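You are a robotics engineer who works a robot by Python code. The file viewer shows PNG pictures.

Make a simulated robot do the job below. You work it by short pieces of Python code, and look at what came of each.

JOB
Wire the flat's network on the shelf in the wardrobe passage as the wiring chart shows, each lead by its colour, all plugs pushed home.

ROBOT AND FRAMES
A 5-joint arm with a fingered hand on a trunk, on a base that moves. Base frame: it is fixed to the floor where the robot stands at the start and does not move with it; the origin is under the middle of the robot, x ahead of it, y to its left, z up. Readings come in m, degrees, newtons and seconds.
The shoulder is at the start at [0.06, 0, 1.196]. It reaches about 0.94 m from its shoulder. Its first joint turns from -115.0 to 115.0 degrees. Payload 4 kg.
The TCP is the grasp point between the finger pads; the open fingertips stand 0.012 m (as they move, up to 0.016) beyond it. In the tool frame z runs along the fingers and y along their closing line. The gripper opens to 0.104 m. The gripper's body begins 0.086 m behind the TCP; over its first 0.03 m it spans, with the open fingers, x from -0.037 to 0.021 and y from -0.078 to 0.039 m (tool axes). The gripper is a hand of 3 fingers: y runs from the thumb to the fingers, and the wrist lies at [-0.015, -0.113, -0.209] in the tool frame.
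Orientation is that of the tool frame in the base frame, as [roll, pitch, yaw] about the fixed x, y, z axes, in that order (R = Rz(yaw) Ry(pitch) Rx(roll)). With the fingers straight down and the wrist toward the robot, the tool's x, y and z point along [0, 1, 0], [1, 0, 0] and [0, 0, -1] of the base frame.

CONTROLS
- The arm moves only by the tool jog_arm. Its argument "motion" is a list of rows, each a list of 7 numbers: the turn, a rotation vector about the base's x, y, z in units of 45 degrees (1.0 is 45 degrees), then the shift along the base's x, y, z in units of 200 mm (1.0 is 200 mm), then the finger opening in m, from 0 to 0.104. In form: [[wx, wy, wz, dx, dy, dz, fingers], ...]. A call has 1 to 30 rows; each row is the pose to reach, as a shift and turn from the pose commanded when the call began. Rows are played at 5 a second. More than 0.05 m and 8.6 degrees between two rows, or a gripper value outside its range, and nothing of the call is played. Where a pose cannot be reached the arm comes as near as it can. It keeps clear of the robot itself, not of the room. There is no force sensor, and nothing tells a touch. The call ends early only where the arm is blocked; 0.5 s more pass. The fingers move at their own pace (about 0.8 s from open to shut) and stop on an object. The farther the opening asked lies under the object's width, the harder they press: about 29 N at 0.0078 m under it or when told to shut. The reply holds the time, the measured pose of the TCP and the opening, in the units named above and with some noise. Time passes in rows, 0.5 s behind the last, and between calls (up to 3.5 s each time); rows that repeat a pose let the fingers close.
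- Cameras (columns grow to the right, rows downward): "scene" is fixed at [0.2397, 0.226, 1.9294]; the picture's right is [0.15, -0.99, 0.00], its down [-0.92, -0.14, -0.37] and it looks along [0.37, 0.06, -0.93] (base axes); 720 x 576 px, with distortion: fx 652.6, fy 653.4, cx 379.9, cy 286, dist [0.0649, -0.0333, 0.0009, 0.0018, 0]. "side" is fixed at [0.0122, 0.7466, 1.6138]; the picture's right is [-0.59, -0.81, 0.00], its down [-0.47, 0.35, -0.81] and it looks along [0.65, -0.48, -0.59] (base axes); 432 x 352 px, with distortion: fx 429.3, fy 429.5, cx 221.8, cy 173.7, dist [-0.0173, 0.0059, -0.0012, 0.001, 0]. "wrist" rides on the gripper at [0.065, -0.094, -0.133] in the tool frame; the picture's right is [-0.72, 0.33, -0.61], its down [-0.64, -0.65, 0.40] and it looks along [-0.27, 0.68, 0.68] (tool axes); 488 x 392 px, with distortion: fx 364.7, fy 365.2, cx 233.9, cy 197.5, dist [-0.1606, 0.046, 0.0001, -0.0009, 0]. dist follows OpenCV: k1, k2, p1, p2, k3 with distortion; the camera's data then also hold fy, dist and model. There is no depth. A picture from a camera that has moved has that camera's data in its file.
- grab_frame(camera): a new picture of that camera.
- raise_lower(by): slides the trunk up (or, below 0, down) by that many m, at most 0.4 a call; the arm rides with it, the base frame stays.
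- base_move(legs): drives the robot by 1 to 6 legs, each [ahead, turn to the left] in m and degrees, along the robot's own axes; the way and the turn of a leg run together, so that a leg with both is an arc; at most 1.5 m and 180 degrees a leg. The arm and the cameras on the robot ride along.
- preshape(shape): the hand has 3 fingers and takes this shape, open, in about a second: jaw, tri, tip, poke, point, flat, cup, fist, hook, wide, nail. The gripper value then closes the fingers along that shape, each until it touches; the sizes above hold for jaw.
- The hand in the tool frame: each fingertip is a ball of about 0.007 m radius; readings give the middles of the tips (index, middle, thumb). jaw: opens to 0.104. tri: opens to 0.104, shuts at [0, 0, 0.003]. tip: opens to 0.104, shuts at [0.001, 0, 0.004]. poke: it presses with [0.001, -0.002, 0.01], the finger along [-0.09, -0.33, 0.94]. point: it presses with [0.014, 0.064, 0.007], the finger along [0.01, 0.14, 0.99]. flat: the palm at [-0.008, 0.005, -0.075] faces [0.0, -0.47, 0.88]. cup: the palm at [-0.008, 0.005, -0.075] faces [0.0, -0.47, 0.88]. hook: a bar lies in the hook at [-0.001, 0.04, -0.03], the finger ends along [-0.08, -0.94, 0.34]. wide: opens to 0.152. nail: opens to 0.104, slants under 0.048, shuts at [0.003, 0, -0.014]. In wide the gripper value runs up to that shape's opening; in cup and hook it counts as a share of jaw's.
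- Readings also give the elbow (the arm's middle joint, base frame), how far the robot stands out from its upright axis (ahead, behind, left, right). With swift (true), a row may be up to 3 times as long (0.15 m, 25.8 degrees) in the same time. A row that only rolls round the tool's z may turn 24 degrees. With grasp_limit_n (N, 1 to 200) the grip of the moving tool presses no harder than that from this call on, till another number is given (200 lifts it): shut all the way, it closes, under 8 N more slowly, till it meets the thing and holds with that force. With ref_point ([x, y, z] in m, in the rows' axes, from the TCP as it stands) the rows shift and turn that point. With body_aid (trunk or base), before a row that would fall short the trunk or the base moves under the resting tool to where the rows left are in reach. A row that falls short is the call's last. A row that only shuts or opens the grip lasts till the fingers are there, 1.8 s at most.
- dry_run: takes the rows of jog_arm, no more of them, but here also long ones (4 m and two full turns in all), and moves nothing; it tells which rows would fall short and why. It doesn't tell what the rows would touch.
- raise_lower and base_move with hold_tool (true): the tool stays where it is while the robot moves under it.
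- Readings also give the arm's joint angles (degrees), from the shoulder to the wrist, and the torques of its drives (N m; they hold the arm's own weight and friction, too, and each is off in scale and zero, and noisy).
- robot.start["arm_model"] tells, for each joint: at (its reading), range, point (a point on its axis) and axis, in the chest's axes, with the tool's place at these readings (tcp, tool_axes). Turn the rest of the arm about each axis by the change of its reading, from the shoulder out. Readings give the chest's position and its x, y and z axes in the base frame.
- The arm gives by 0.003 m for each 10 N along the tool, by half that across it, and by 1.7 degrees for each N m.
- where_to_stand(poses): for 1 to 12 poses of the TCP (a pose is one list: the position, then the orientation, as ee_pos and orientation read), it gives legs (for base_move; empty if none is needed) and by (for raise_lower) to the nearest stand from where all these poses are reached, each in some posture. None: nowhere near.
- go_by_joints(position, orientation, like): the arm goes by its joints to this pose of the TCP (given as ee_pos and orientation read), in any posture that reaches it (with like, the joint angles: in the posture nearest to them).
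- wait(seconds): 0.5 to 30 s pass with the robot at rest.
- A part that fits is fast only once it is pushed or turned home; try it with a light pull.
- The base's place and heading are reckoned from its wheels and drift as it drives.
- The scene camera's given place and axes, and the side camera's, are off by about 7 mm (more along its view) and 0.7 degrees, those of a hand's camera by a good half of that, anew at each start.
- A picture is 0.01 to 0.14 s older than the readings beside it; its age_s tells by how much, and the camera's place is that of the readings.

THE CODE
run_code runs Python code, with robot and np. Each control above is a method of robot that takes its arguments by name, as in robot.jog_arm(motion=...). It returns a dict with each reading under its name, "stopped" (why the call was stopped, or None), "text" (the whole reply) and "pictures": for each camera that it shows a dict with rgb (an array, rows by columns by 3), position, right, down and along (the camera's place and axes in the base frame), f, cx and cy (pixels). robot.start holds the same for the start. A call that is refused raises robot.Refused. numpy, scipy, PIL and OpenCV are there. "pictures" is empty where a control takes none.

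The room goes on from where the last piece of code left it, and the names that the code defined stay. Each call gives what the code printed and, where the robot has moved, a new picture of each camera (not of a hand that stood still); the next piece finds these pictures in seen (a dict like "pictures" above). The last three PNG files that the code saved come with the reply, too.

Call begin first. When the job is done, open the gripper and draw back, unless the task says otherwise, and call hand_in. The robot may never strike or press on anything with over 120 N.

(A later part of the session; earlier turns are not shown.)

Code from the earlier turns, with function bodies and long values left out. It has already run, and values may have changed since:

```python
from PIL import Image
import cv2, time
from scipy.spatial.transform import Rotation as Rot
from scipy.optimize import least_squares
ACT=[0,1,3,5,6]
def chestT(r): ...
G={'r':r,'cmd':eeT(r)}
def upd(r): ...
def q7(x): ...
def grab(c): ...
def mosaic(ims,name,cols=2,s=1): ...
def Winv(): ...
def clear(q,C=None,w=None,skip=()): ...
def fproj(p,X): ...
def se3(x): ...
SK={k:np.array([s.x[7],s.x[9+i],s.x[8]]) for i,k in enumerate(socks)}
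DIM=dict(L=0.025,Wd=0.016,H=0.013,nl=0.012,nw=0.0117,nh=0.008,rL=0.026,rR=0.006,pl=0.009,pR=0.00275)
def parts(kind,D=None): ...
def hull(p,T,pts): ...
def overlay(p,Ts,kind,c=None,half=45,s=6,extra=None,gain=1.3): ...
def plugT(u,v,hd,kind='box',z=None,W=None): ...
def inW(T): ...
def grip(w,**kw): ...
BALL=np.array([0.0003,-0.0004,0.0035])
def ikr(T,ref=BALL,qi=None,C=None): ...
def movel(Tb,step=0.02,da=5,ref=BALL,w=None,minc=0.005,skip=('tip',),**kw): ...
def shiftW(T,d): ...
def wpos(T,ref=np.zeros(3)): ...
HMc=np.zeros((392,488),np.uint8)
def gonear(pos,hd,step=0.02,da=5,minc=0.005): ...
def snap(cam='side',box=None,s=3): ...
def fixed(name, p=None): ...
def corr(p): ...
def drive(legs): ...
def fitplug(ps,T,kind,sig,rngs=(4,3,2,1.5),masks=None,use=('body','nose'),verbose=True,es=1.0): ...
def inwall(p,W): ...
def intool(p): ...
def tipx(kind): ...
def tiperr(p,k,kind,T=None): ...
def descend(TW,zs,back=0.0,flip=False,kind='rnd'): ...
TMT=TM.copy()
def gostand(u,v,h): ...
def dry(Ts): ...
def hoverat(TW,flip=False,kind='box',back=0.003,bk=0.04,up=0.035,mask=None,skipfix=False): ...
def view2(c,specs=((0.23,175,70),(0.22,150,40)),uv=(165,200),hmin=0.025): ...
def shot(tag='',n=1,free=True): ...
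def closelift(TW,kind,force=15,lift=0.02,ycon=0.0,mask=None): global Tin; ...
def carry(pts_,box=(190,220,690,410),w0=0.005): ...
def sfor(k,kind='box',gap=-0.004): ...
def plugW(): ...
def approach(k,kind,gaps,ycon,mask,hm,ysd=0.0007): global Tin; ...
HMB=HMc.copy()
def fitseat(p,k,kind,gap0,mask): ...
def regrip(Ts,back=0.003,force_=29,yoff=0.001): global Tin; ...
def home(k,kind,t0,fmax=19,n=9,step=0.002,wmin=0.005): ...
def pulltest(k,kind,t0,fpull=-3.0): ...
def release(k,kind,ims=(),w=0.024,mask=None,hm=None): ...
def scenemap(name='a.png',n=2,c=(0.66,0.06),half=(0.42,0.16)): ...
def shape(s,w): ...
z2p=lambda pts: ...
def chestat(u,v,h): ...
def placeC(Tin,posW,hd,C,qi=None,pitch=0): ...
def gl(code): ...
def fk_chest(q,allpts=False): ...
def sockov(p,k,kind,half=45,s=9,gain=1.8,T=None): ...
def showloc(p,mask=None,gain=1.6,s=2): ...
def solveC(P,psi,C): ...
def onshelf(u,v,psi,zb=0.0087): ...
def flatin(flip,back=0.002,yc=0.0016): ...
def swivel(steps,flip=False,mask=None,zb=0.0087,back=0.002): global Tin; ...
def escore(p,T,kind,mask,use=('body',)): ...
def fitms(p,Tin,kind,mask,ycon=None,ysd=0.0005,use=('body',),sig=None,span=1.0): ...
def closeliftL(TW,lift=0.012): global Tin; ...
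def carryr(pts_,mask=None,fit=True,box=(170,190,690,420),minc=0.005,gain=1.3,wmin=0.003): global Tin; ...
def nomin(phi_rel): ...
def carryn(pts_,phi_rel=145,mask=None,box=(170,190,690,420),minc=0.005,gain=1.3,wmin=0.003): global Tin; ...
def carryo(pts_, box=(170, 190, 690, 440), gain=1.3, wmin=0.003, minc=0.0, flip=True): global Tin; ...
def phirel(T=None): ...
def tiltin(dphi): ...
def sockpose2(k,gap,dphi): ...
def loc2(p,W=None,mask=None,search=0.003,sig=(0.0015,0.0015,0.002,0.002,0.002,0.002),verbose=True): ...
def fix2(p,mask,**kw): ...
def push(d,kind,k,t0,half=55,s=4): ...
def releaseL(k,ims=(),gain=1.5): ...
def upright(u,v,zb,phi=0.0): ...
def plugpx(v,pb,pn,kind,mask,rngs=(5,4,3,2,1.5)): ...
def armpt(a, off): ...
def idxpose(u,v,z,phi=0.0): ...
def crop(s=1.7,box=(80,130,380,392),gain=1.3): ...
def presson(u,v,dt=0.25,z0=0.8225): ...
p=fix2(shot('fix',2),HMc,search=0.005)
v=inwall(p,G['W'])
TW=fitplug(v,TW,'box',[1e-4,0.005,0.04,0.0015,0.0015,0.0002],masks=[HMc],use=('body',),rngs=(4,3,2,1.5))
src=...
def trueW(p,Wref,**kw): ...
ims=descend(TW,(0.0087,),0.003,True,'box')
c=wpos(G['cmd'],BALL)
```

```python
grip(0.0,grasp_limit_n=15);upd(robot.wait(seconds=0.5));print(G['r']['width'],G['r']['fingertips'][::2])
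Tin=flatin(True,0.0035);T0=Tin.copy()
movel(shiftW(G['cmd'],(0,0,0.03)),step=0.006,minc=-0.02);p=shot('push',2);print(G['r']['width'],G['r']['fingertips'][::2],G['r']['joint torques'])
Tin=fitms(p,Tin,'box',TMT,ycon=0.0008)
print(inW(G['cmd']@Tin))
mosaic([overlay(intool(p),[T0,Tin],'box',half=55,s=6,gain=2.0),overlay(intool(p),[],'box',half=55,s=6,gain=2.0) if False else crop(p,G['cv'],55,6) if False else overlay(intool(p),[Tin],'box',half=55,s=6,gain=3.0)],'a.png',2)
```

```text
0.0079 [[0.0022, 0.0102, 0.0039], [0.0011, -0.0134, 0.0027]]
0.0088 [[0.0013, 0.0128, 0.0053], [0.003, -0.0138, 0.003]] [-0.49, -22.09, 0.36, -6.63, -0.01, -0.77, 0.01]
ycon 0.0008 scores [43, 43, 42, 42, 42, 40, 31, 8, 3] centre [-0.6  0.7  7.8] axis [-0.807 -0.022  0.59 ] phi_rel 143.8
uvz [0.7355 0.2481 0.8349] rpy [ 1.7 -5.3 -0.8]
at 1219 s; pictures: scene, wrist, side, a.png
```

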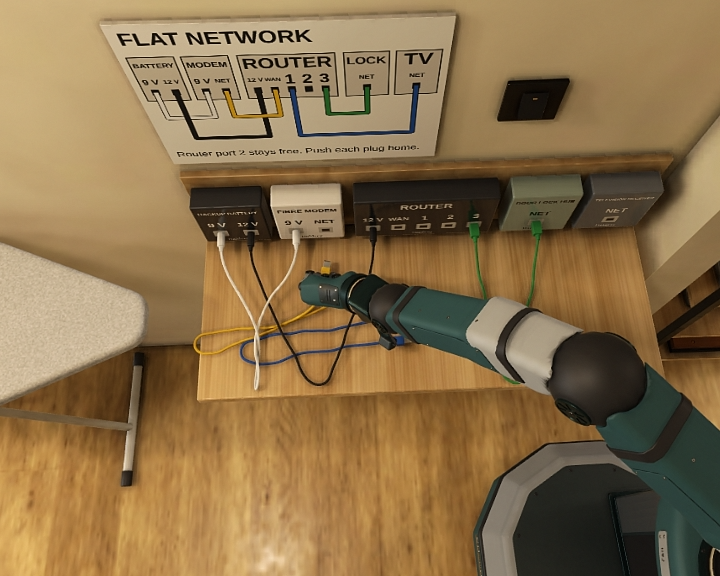

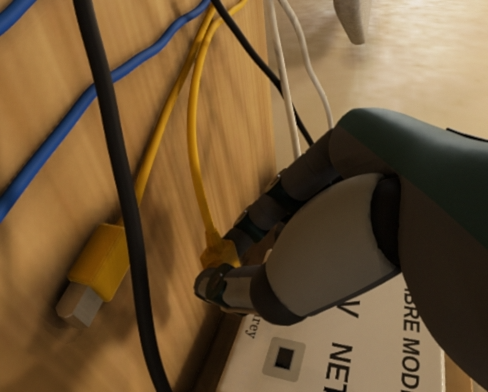

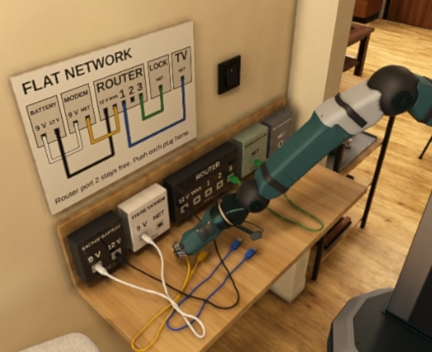

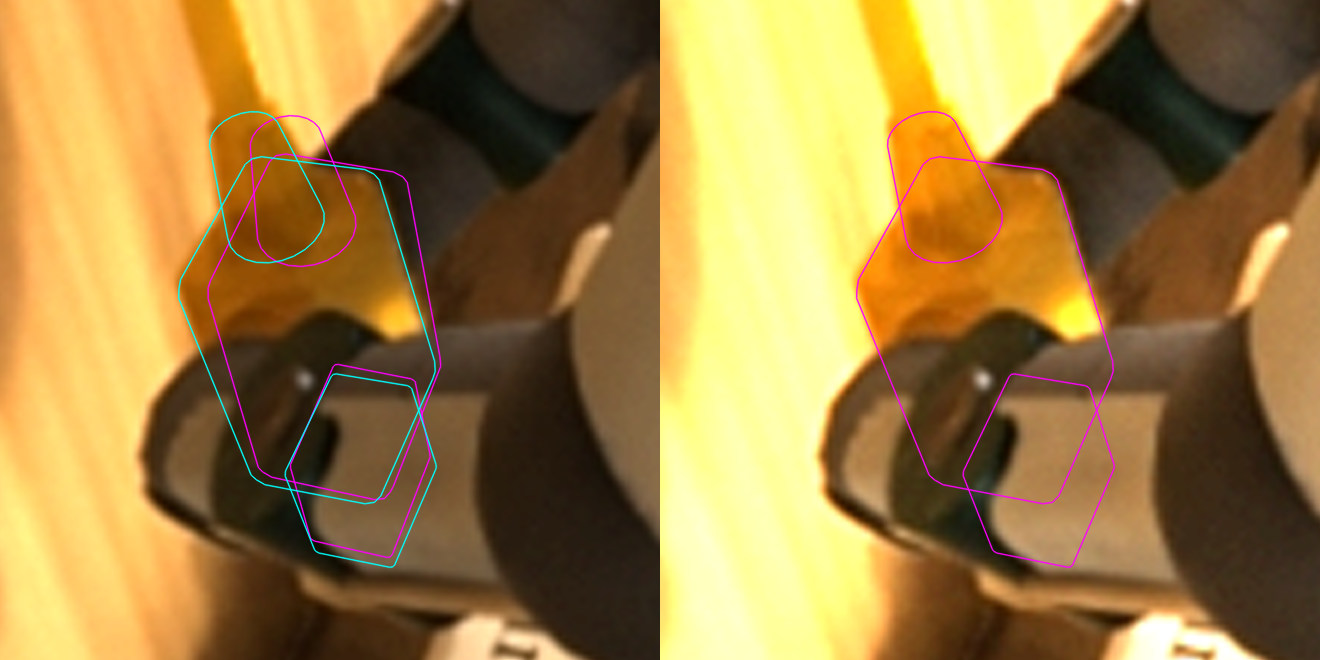

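```python
gonear((0.745,0.2417,0.865),0,step=0.008,minc=-0.02)
p=fix2(shot('push',2),HMB,search=0.005)
Tin=fitms(p,Tin,'box',TMT,ycon=0.0008,span=0.5);tiperr(p,'mN','box')
mosaic([sockov(p,'mN','box',half=90,s=4,gain=1.8)],'a.png')
s=sfor('mN')
```

```text
plug at uvz [0.745  0.2417 0.865 ] rpy [-1.4 -1.6 -2.2] (0.061, 'tip-boxes')
loc2 n 6 med px 0.03 rot [-0.02 -0.    0.  ] shift mm [ 0.3  0.1 -0.1]
ycon 0.0008 scores [40, 40, 40, 40, 40, 40, 40, 40, 40] centre [-1.4  0.5  7.9] axis [-0.813 -0.013  0.583] phi_rel 144.3
tip-socket mm (u,v,z) [-39.27  -1.03   1.28] rpy [-0.4 -2.1 -1.7]
drive -0.126 mis now 5.4 D 0.725 margin 0.007
at 1221 s; pictures: scene, wrist, side, a.png
```

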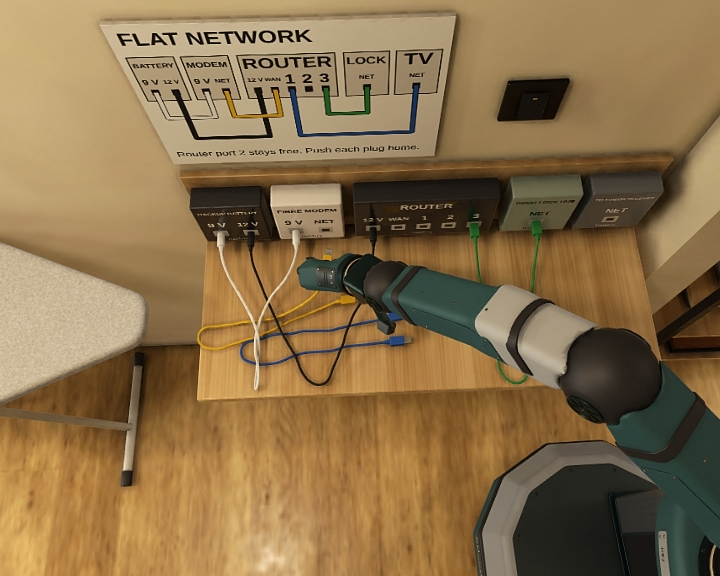

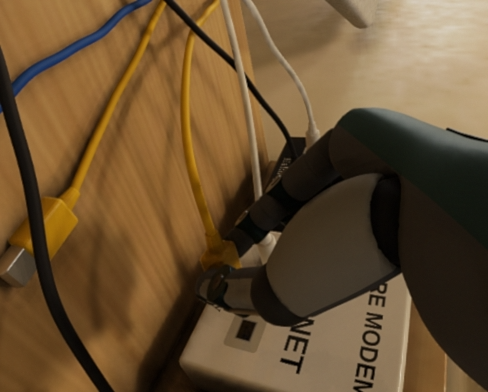

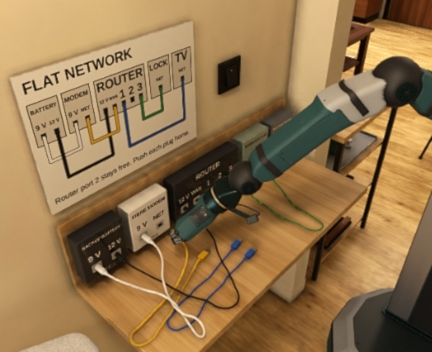

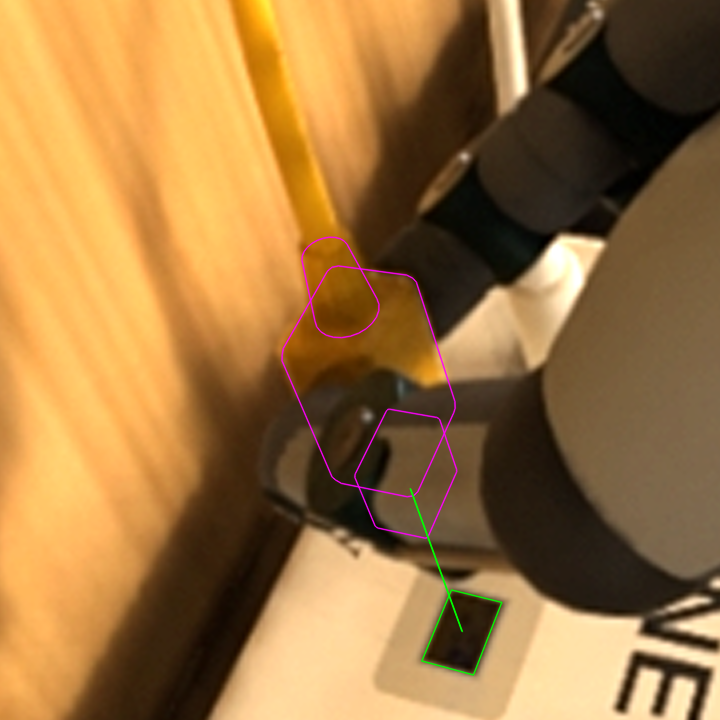

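```python
for s in(0,-0.05,-0.08,-0.1,-0.126):
    C=chestT(G['r']).copy();C[:3,3]+=C[:3,0]*s
    for gap in(0.04,-0.016):
        c=SK['mN']+np.array([-gap-tipx('box'),0,0]);tip=(Tin@np.array([tipx('box'),0,0,1]))[:3]
        q,T,ep,eo=ikr(plugT(c[0],c[1],0,z=c[2])@np.linalg.inv(Tin),ref=tip,C=C);print(s,gap,q.round(1),round(ep,4),round(eo,2),inW(T@Tin),clear(q,C,skip=('tip',)))
```

```text
0 0.04 [ 42.8  58.7   0.   72.7   0.    1.  -54.3] 0.0 2.46 uvz [0.7446 0.2425 0.8646] rpy [-1.1 -1.3 -1.8] (0.0805, 'finger-boxes')
0 -0.016 [ 45.7  65.9   0.   58.1   0.    8.5 -56.3] 0.0 4.6 uvz [0.8007 0.2432 0.8642] rpy [-2.2 -2.3 -3.3] (0.0244, 'finger-boxes')
-0.05 0.04 [ 40.5  65.    0.   59.7   0.    7.7 -52.6] 0.0 0.71 uvz [0.7446 0.242  0.865 ] rpy [-0.3 -0.4 -0.5] (0.0803, 'thumb-boxes')
-0.05 -0.016 [ 43.4  74.6   0.   40.5   0.   17.4 -54.6] 0.0 2.85 uvz [0.8006 0.2426 0.8645] rpy [-1.3 -1.5 -2. ] (0.0245, 'finger-boxes')
-0.08 0.04 [ 39.1  70.    0.   49.5   0.   12.9 -51.7] 0.0 0.26 uvz [0.7446 0.2417 0.8652] rpy [0.1 0.1 0.2] (0.0797, 'thumb-boxes')
-0.08 -0.016 [ 42.   88.8   0.   12.3   0.   31.2 -53.7] 0.0 1.86 uvz [0.8006 0.2423 0.8647] rpy [-0.8 -1.  -1.3] (0.0245, 'finger-boxes')
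-0.1 0.04 [ 38.3  74.4   0.   40.6   0.   17.4 -51.2] 0.0 0.88 uvz [0.7446 0.2415 0.8654] rpy [0.4 0.5 0.6] (0.0793, 'thumb-boxes')
-0.1 -0.016 [ 41.1  90.2   0.   12.3   0.   24.8 -53.8] 0.0 5.3 uvz [0.8007 0.242  0.8633] rpy [ 3.1 -4.3 -0.6] (0.0267, 'thumb-boxes')
-0.126 0.04 [ 37.3  85.3   0.   18.9   0.   28.2 -50.4] 0.0 1.65 uvz [0.7446 0.2412 0.8656] rpy [0.7 0.9 1.2] (0.0788, 'thumb-boxes')
-0.126 -0.016 [ 40.   92.5   0.   12.3   0.   14.3 -54.2] 0.0001 13.4 uvz [0.8009 0.2417 0.861 ] rpy [ 9.2 -9.7  0. ] (0.0291, 'thumb-boxes')
at 1221 s; pictures: none, as the robot has not moved
```

```python
gonear((0.742,0.255,0.866),0,step=0.008,minc=-0.02);drive([[-0.03,0]])
gonear((0.742,0.255,0.866),0,step=0.008,minc=-0.02);drive([[-0.03,0]])
gonear((0.745,0.2417,0.865),0,step=0.008,minc=-0.02)
p=fix2(shot('push',2),HMB,search=0.006,sig=(0.0015,0.0015,0.01,0.005,0.005,0.002))
Tin=fitms(p,Tin,'box',TMT,ycon=0.0008,span=0.5);tiperr(p,'mN','box')
mosaic([sockov(p,'mN','box',half=130,s=3,gain=1.8)],'a.png')
s=sfor('mN')
```

```text
plug at uvz [0.742 0.255 0.866] rpy [-0.9 -1.  -1.4] (0.0618, 'tip-shelf')
base [ 0.2273 -0.3949 91.1507]
plug at uvz [0.742 0.255 0.866] rpy [-0.4 -0.5 -0.6] (0.0619, 'tip-shelf')
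base [ 0.2277 -0.425  91.1507]
plug at uvz [0.745  0.2417 0.865 ] rpy [-0.2 -0.2 -0.3] (0.0608, 'tip-shelf')
loc2 n 9 med px 0.05 rot [0.02 0.01 0.01] shift mm [-0.7 -0.   0.6]
ycon 0.0008 scores [42, 42, 42, 42, 42, 42, 41, 41, 41] centre [-2.2  0.7  9.4] axis [-0.843 -0.023  0.538] phi_rel 147.4
tip-socket mm (u,v,z) [-37.4   -0.22  -0.09] rpy [-0.6 -3.3 -0.7]
drive -0.146 mis now 5.3 D 0.789 margin 0.005
at 1228 s; pictures: scene, wrist, side, a.png
```

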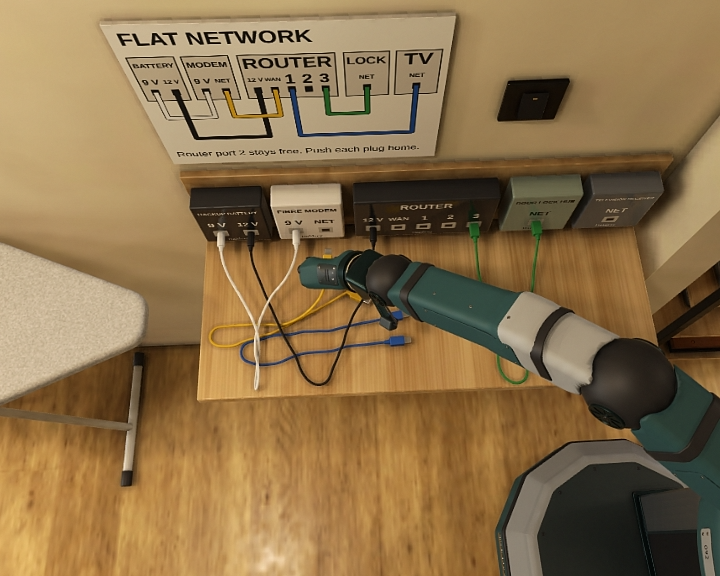

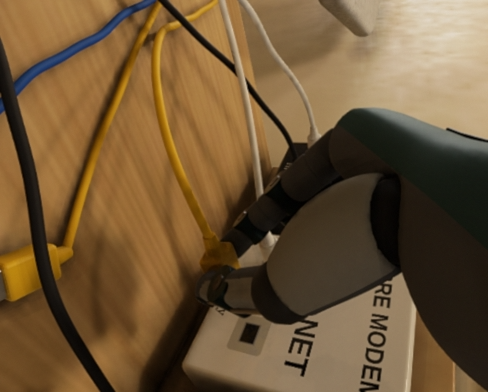

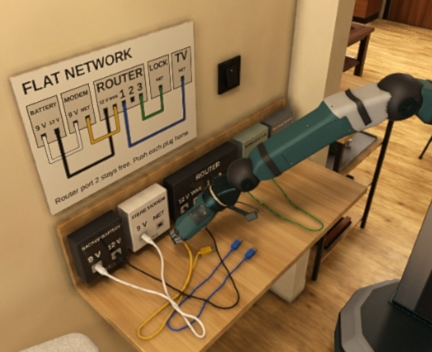

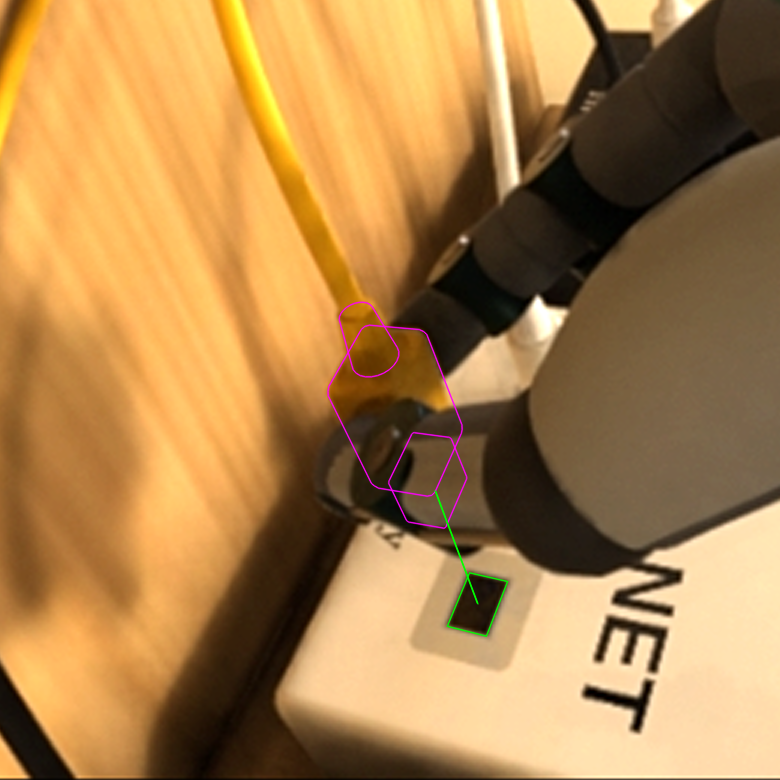

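```python
src='''
def sockposeW(k,gap,off=(0,0),wp=0.6,pitch=0.0):
    C=chestT(G['r']);qi=np.array(G['r']['joint angles']);P=SK[k]+np.array([-gap,off[0],off[1]]);Wi=Winv()
    def f(x):
        M=Wi@C@fk_chest(q7(x))@Tin;e=Rot.from_matrix(M[:3,:3]).as_rotvec()-np.array([0,np.radians(pitch),0])
        return np.r_[((M@np.array([tipx('box'),0,0,1]))[:3]-P)*20,0.1*e*np.array([1,wp,1])]
    lo=np.array([-105.5,-17,12,-108,-165]);hi=np.array([105.5,150,143,108,165])
    s=least_squares(f,np.clip(qi[ACT],lo+.01,hi-.01),bounds=(lo,hi),xtol=1e-9,ftol=1e-9,gtol=1e-12,x_scale=50)
    assert np.linalg.norm(s.fun[:3])/20<4e-4,s
    return C@fk_chest(q7(s.x))
def approach2(k,gaps,wp=0.6,ycon=0.0008,hm=None):
    global Tin
    ims=[]
    for gap in gaps:
        movel(sockposeW(k,gap,wp=wp),step=0.008,da=3,minc=-0.005);p=fix2(shot('push',2),HMB if hm is None else hm,search=0.004)
        Tin=fitms(p,Tin,'box',TMT,ycon=ycon,span=0.4);tiperr(p,k,'box');ims.append(sockov(p,k,'box',half=60,s=5,gain=1.8))
    return ims
'''
import linecache
def defn(src,name):
    fn='<%s>'%name;linecache.cache[fn]=(len(src),None,src.splitlines(True),fn);exec(compile(src,fn,'exec'),globals())
defn(src,'sockw')
G['cv']=(228,272)
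ims=approach2('mN',(0.018,0.005));mosaic(ims,'a.png');print(G['r']['joint angles'],G['r']['width'])
snapim=snap('scene',box=(280,200,380,290),s=8);Image.fromarray(np.asarray(snapim)).save('b.png')
```

```text
loc2 n 5 med px 0.04 rot [ 0.01  0.01 -0.01] shift mm [-0.1 -0.5  0.4]
ycon 0.0008 scores [39, 39, 39, 39, 39, 38, 38, 38, 38] centre [-2.   0.4  9.2] axis [-0.862 -0.027  0.507] phi_rel 149.5
tip-socket mm (u,v,z) [-18.26   0.21   0.63] rpy [ 0.5 -5.4 -1.7]
loc2 n 5 med px 0.02 rot [-0.01 -0.    0.  ] shift mm [-0.3 -0.   0.3]
ycon 0.0008 scores [41, 41, 40, 40, 40, 40, 40, 40, 40] centre [-2.   0.4  9.1] axis [-0.864 -0.033  0.502] phi_rel 149.8
tip-socket mm (u,v,z) [-4.7  -0.16 -0.12] rpy [-0.4 -4.7 -2.3]
[41.8, 73.6, 0.0, 41.7, 0.0, 19.5, -53.0] 0.0066
at 1231 s; pictures: scene, wrist, side, a.png, b.png
```

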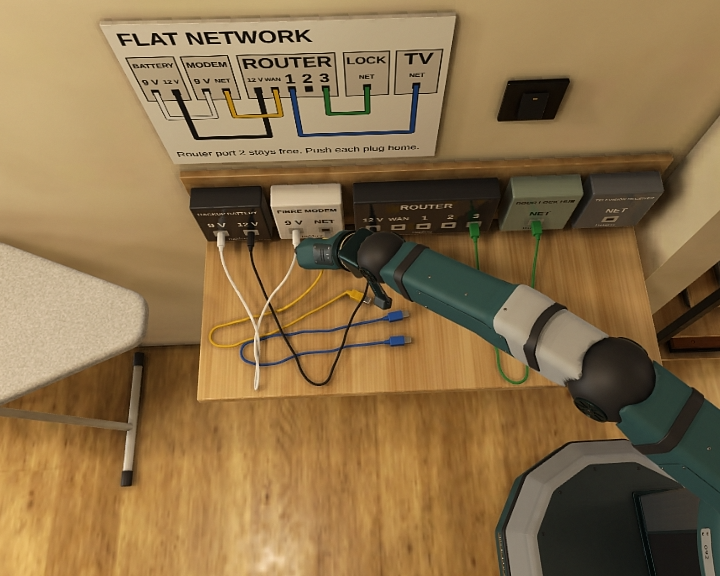

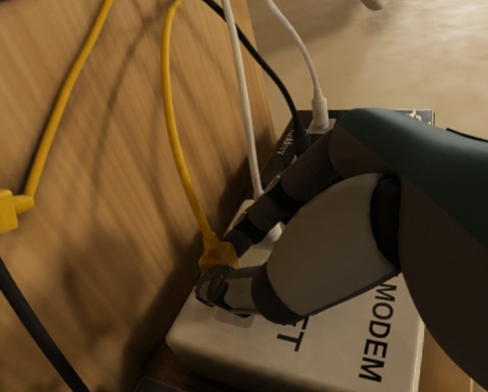

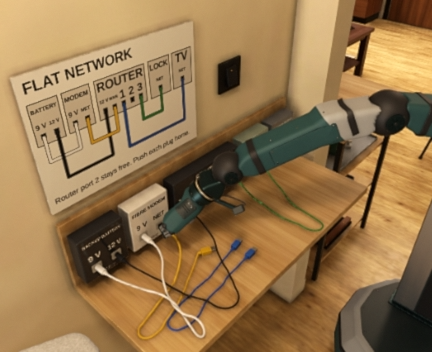

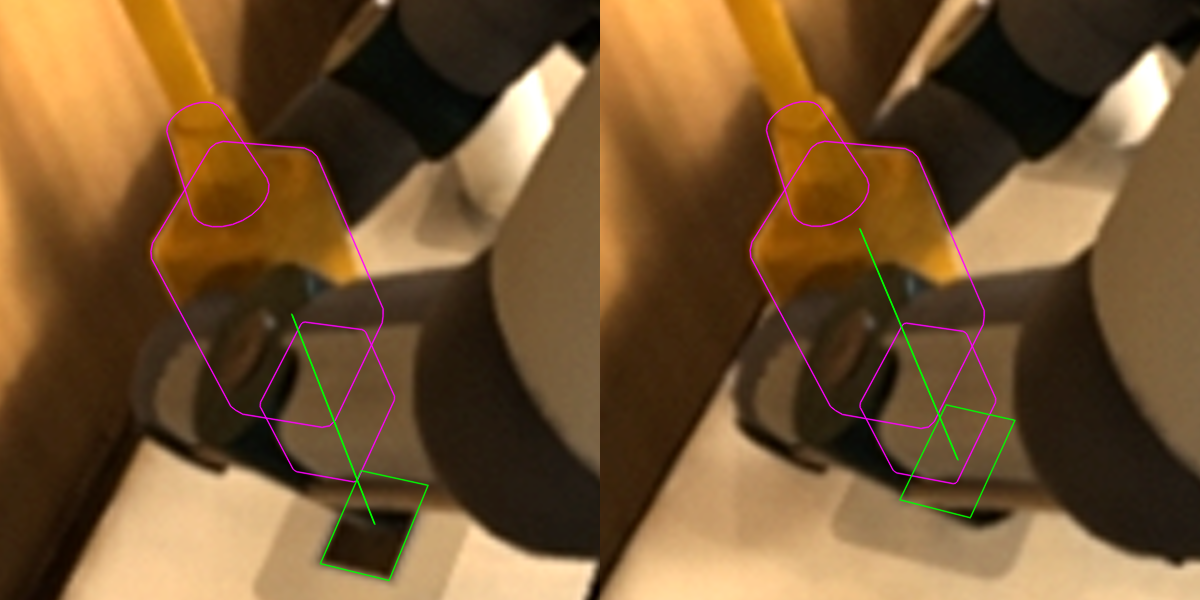

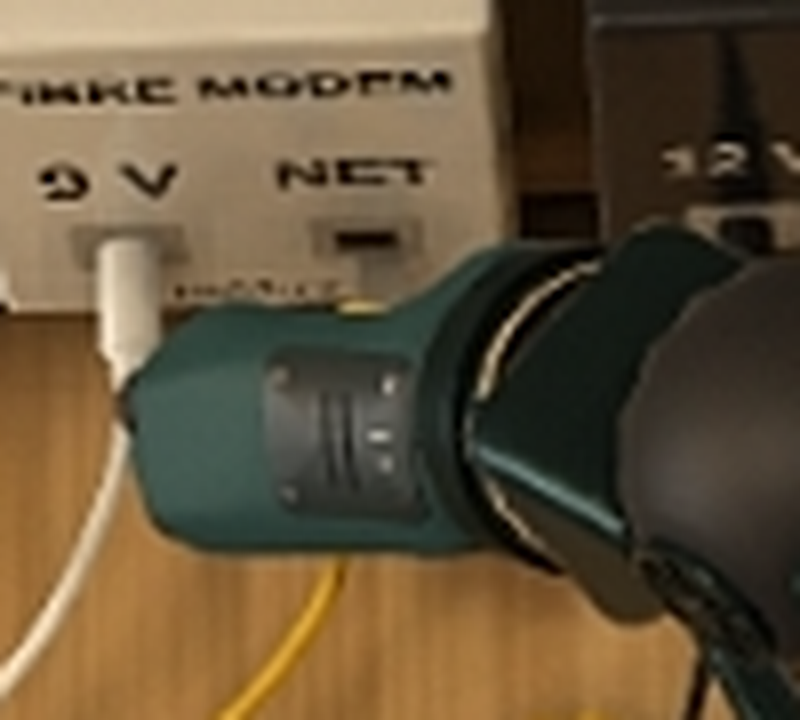

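```python
G['hm']=HMB;G['gain']=1.8
movel(sockposeW('mN',0.003),step=0.004,minc=-0.02);upd(robot.wait(seconds=0.5));t0=list(G['r']['joint torques']);ims=[]
for i in range(6):
    p,im=push((0.002,0,0.0),'box','mN',t0);ims.append(im)
    if G['F'][0]>5 or G['r']['width']<0.005:break
mosaic(ims,'a.png',4)
Image.fromarray(np.asarray(snap('scene',box=(280,200,380,290),s=8))).save('b.png')
```

```text
cmd tip [-1. -0.  0.] seen hand tip [-1.9 -0.1  0.6] F [-0.2 -0.1  0.1] w 0.0066
cmd tip [ 1.  -0.1  0. ] seen hand tip [ 0.3 -0.2  0.4] F [ 0.1 -0.1  0.2] w 0.0066
cmd tip [ 3.  -0.1  0.1] seen hand tip [ 1.7 -0.   0.9] F [ 1.9 -0.5 -0.1] w 0.0066
cmd tip [ 5.  -0.1  0.1] seen hand tip [ 3.4 -0.4  1.4] F [ 3.3  0.4 -0.2] w 0.0076
cmd tip [ 7.  -0.1  0.1] seen hand tip [4.7 0.3 1.8] F [ 5.3 -0.3 -0.9] w 0.0064
at 1238 s; pictures: scene, wrist, side, a.png, b.png
```

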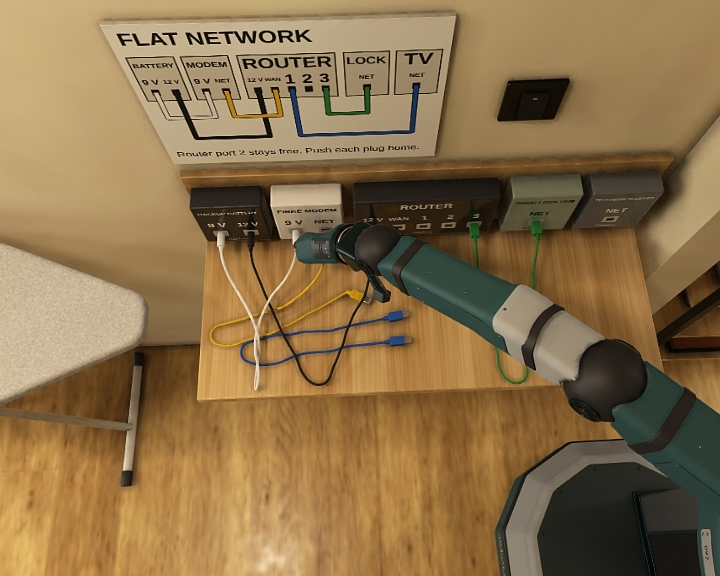

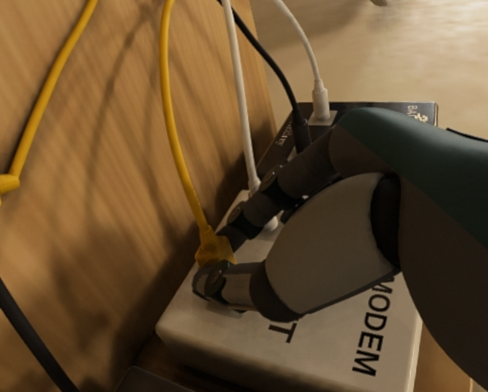

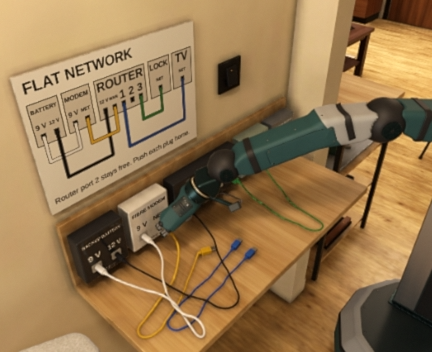

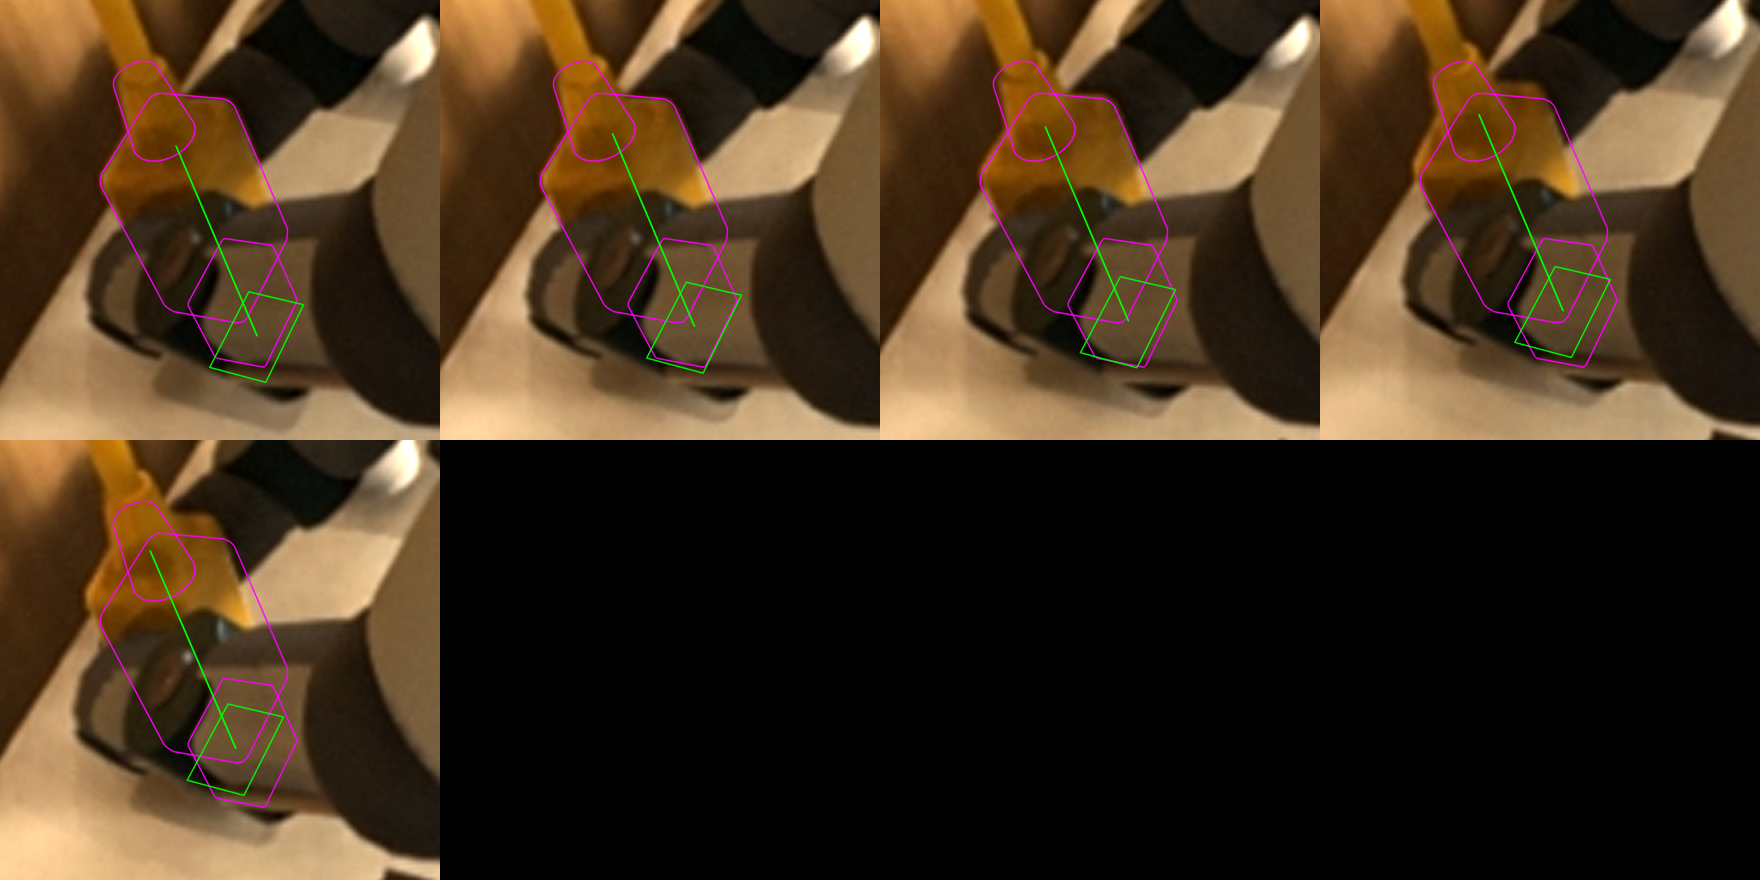

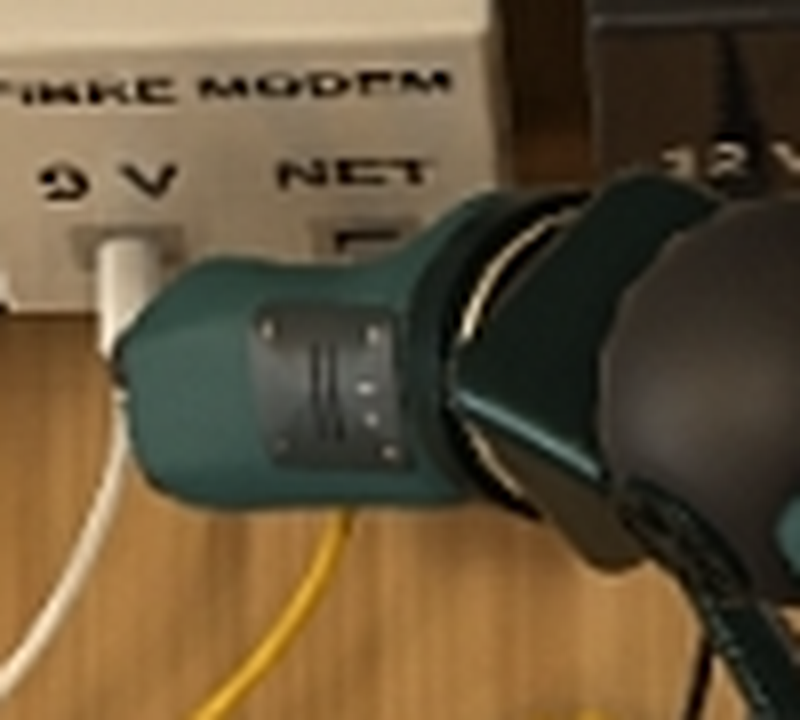

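```python
p=shot('push',2);W=loc2(corr(p),W=G['W'],search=0.005,mask=HMB,sig=(0.004,0.004,0.004,0.003,0.003,0.003));p['W']=W
T1=Tin@se3(np.array([0,0,0,-0.003,0,0]))
T1=fitms(p,T1,'box',TMT,ycon=0.0015,span=0.8);tiperr(p,'mN','box',T1);im1=sockov(p,'mN','box',half=50,s=7,gain=2.2,T=T1)
def scz(n=4,box=(305,215,350,250),s=16,cam='scene'):
    a=np.mean([grab(cam)['rgb'].astype(float) for i in range(n)],0)[box[1]:box[3],box[0]:box[2]]
    return cv2.resize(a,None,fx=s,fy=s,interpolation=cv2.INTER_CUBIC).clip(0,255).astype(np.uint8)
s1=scz()
movel(shiftW(G['cmd'],(-0.008,0,0)),step=0.003,minc=-0.02);p=fix2(shot('push',2),HMB,search=0.004);print(G['r']['width'],G['r']['fingertips'][::2])
Tin=fitms(p,T1,'box',TMT,ycon=0.0008,span=0.8);tiperr(p,'mN','box');im2=sockov(p,'mN','box',half=50,s=7,gain=2.2)
s2=scz();mosaic([im1,im2],'a.png',2);Image.fromarray(np.hstack([s1,s2])).save('b.png')
```

```text
loc2 n 4 med px 0.01 rot [-0.01  0.02 -0.04] shift mm [ 2.  -0.4 -1.6]
ycon 0.0015 scores [44, 44, 44, 44, 44, 43, 40, 37, 35] centre [2.  1.3 9.3] axis [-0.823 -0.029  0.567] phi_rel 145.4
tip-socket mm (u,v,z) [ 1.92  1.06 -2.64] rpy [-2.9 -0.3 -2.3]
loc2 n 4 med px 0.01 rot [-0.    0.   -0.01] shift mm [ 0.9 -0.8 -0.7]
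0.0075 [[0.0012, 0.0107, 0.003], [0.002, -0.0149, 0.0042]]
ycon 0.0008 scores [41, 41, 40, 32, 27, 27, 27, 8, 5] centre [-1.1  0.8  9.1] axis [-0.818 -0.011  0.576] phi_rel 144.9
tip-socket mm (u,v,z) [-2.59  1.47 -2.02] rpy [-1.1  0.6 -1.2]
at 1241 s; pictures: scene, wrist, side, a.png, b.png
```

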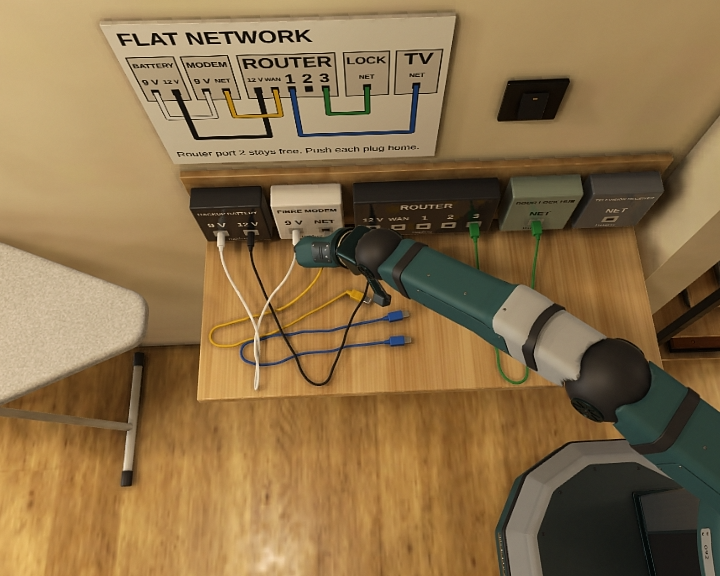

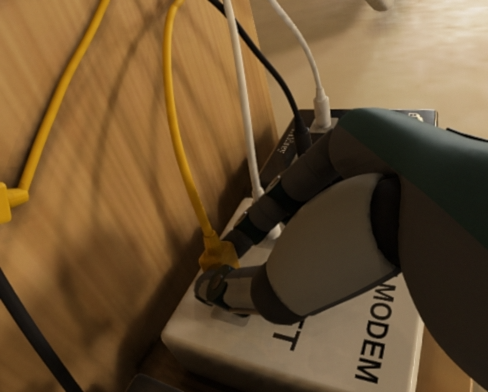

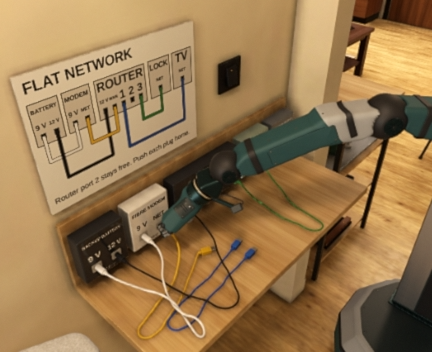

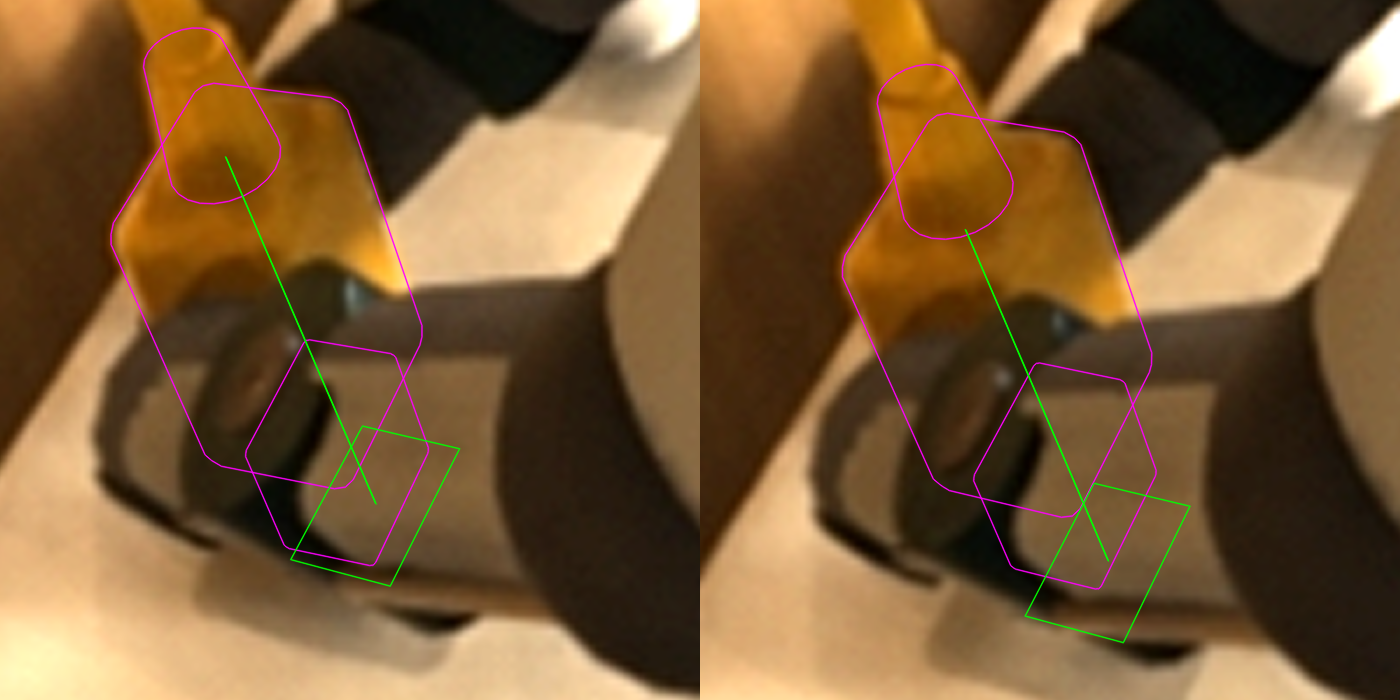

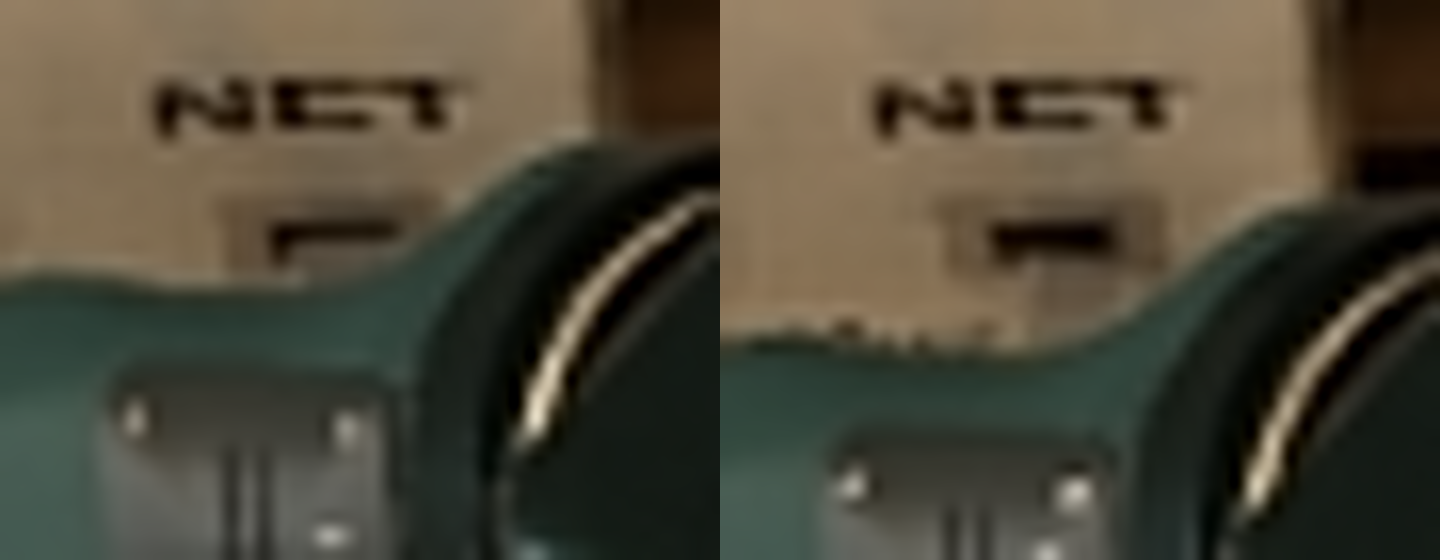

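```python
movel(shiftW(G['cmd'],(-0.027,0,0)),step=0.006,minc=-0.02);p=fix2(shot('push',3),HMB,search=0.004);print(G['r']['width'],G['r']['fingertips'][::2])
def avgview(cam,n=6):
    ps=[grab(cam) for i in range(n)];q=dict(ps[0]);q['rgb']=np.mean([a['rgb'].astype(float) for a in ps],0).round().astype(np.uint8);return fixed(cam,q)
vs=avgview('scene');vd=avgview('side')
TW=Winv()@G['cmd']@Tin
loop=np.array([[0,.0065,.00435],[0,-.0065,.00435],[0,-.0065,-.00435],[0,.0065,-.00435]])
mosaic([overlay(vs,[TW],'box',half=25,s=16,gain=1.3,extra=[(fproj(vs,SK['mN']+loop),(0,255,0))]),overlay(vd,[TW],'box',half=25,s=16,gain=1.3,extra=[(fproj(vd,SK['mN']+loop),(0,255,0))])],'a.png',2)
```

```text
loc2 n 7 med px 0.05 rot [ 0.02  0.01 -0.01] shift mm [-0.2  0.5  0.5]
0.0075 [[0.0012, 0.0107, 0.003], [0.002, -0.0149, 0.0042]]
at 1243 s; pictures: scene, wrist, side, a.png
```

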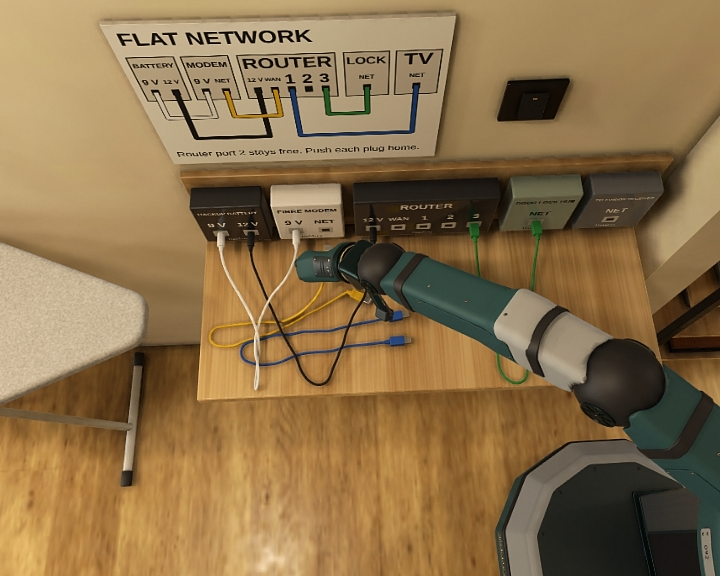

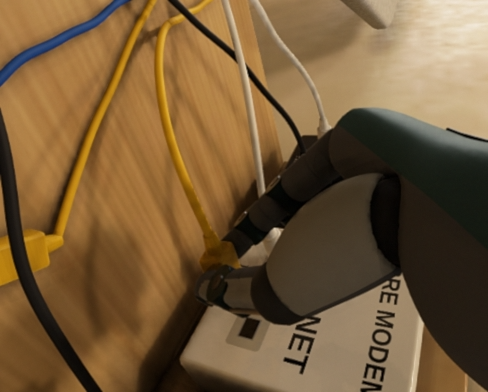

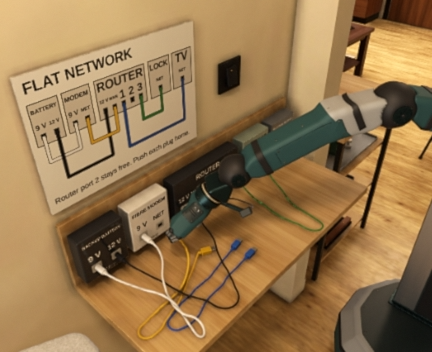

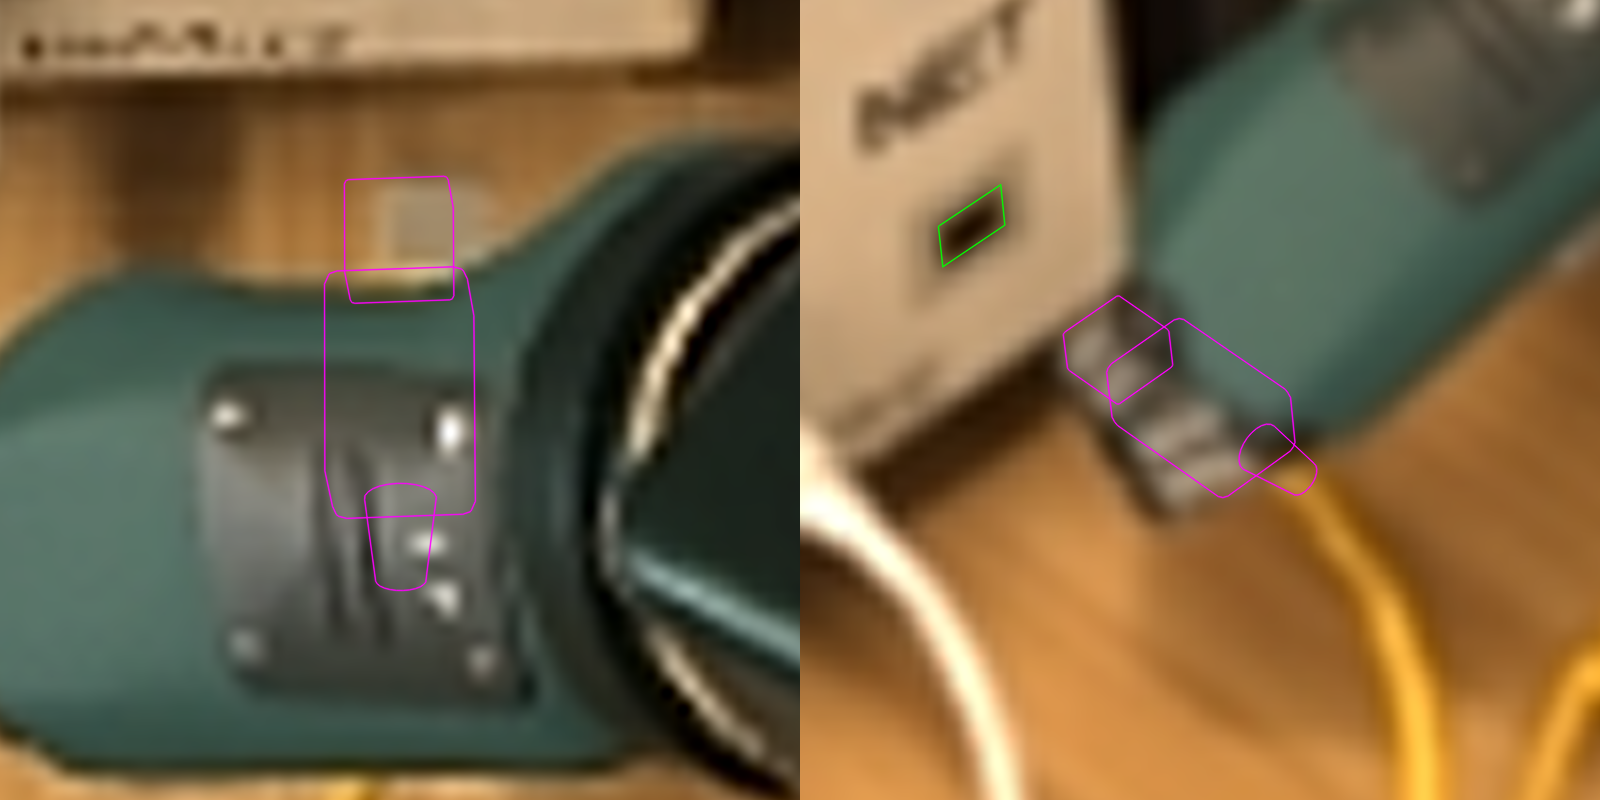

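```python
src='''
def chroma(v):
    a=v['rgb'].astype(float);return (a[...,0]-a[...,2])/(a[...,0]+a[...,2]+1)
def sockoff(vs,k):
    c=fproj(vs,SK[k])[0];g=vs['rgb'].astype(float).mean(2);x,y=np.round(c).astype(int);w=g[y-3:y+4,x-6:x+7]
    lo=w.min();hi=np.percentile(w,70);m=((hi-w)/(hi-lo)-0.3).clip(0,None);yy,xx=np.mgrid[y-3:y+4,x-6:x+7]
    return np.array([(m*xx).sum(),(m*yy).sum()])/m.sum()-c
'''
defn(src,'chroma')
print(sockoff(vs,'mN'))
c=fproj(vs,(TW@np.array([0.019,0,0,1]))[:3])[0];x,y=np.round(c).astype(int);print(c)
ch=chroma(vs);np.set_printoptions(linewidth=200)
print('   ',np.arange(x-6,x+10));
for yy in range(y-7,y+6):print(yy,(ch[yy,x-6:x+10]*100).round().astype(int))
print(hull(vs,TW,parts('box')['nose']).round(1))
print(DIM)
```

```text
[-0.1083 -0.0387]
[324.9186 247.9576]
    [319 320 321 322 323 324 325 326 327 328 329 330 331 332 333 334]
241 [45 46 48 47 42 45 46 47 45 44 44 45 46 45 47 46]
242 [47 47 50 48 42 45 48 48 45 44 44 46 46 46 47 47]
243 [49 48 50 49 43 43 44 45 44 42 44 45 43 44 46 45]
244 [50 49 53 48 42 40 34 34 34 33 34 38 42 43 46 44]
245 [49 48 51 47 40 30 24 22 22 23 24 29 37 41 42 39]
246 [47 47 51 45 37 28 24 21 20 21 22 25 32 38 34 29]
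247 [47 47 51 46 39 27 23 21 20 20 21 25 31 30 26 20]
248 [46 46 49 45 38 27 25 23 21 21 20 20 22 21 17  5]
249 [43 44 48 45 38 30 29 27 25 20 15 13 15 10  1 -6]
250 [32 32 37 36 31 29 24 21 18 14 13  7  0 -5 -8 -7]
251 [27 28 31 29 34 34 30 24 24 12  0 -6 -8 -9 -9 -7]
252 [  4   5   6   9  12  12  10   7   1  -4  -7  -9 -10  -9  -8  -6]
253 [ -9  -8  -8  -8  -7  -7  -7  -7  -8  -8  -9 -10 -10  -9  -6  -6]
[[328.3 251.4]
 [328.3 251.6]
 [328.2 251.7]
 [328.1 251.7]
 [322.1 251.9]
 [322.  251.9]
 [321.9 251.8]
 [321.9 251.7]
 [321.5 250. ]
 [321.5 244.5]
 [321.6 244.3]
 [321.6 244.2]
 [321.8 244.2]
 [327.7 244. ]
 [327.9 244. ]
 [327.9 244.1]
 [328.  244.2]
 [328.3 246. ]]
{'L': 0.026, 'Wd': 0.016, 'H': 0.0125, 'nl': 0.012, 'nw': 0.0117, 'nh': 0.008, 'rL': 0.026, 'rR': 0.0063, 'pl': 0.0095, 'pR': 0.0025}
at 1243 s; pictures: none, as the robot has not moved
```

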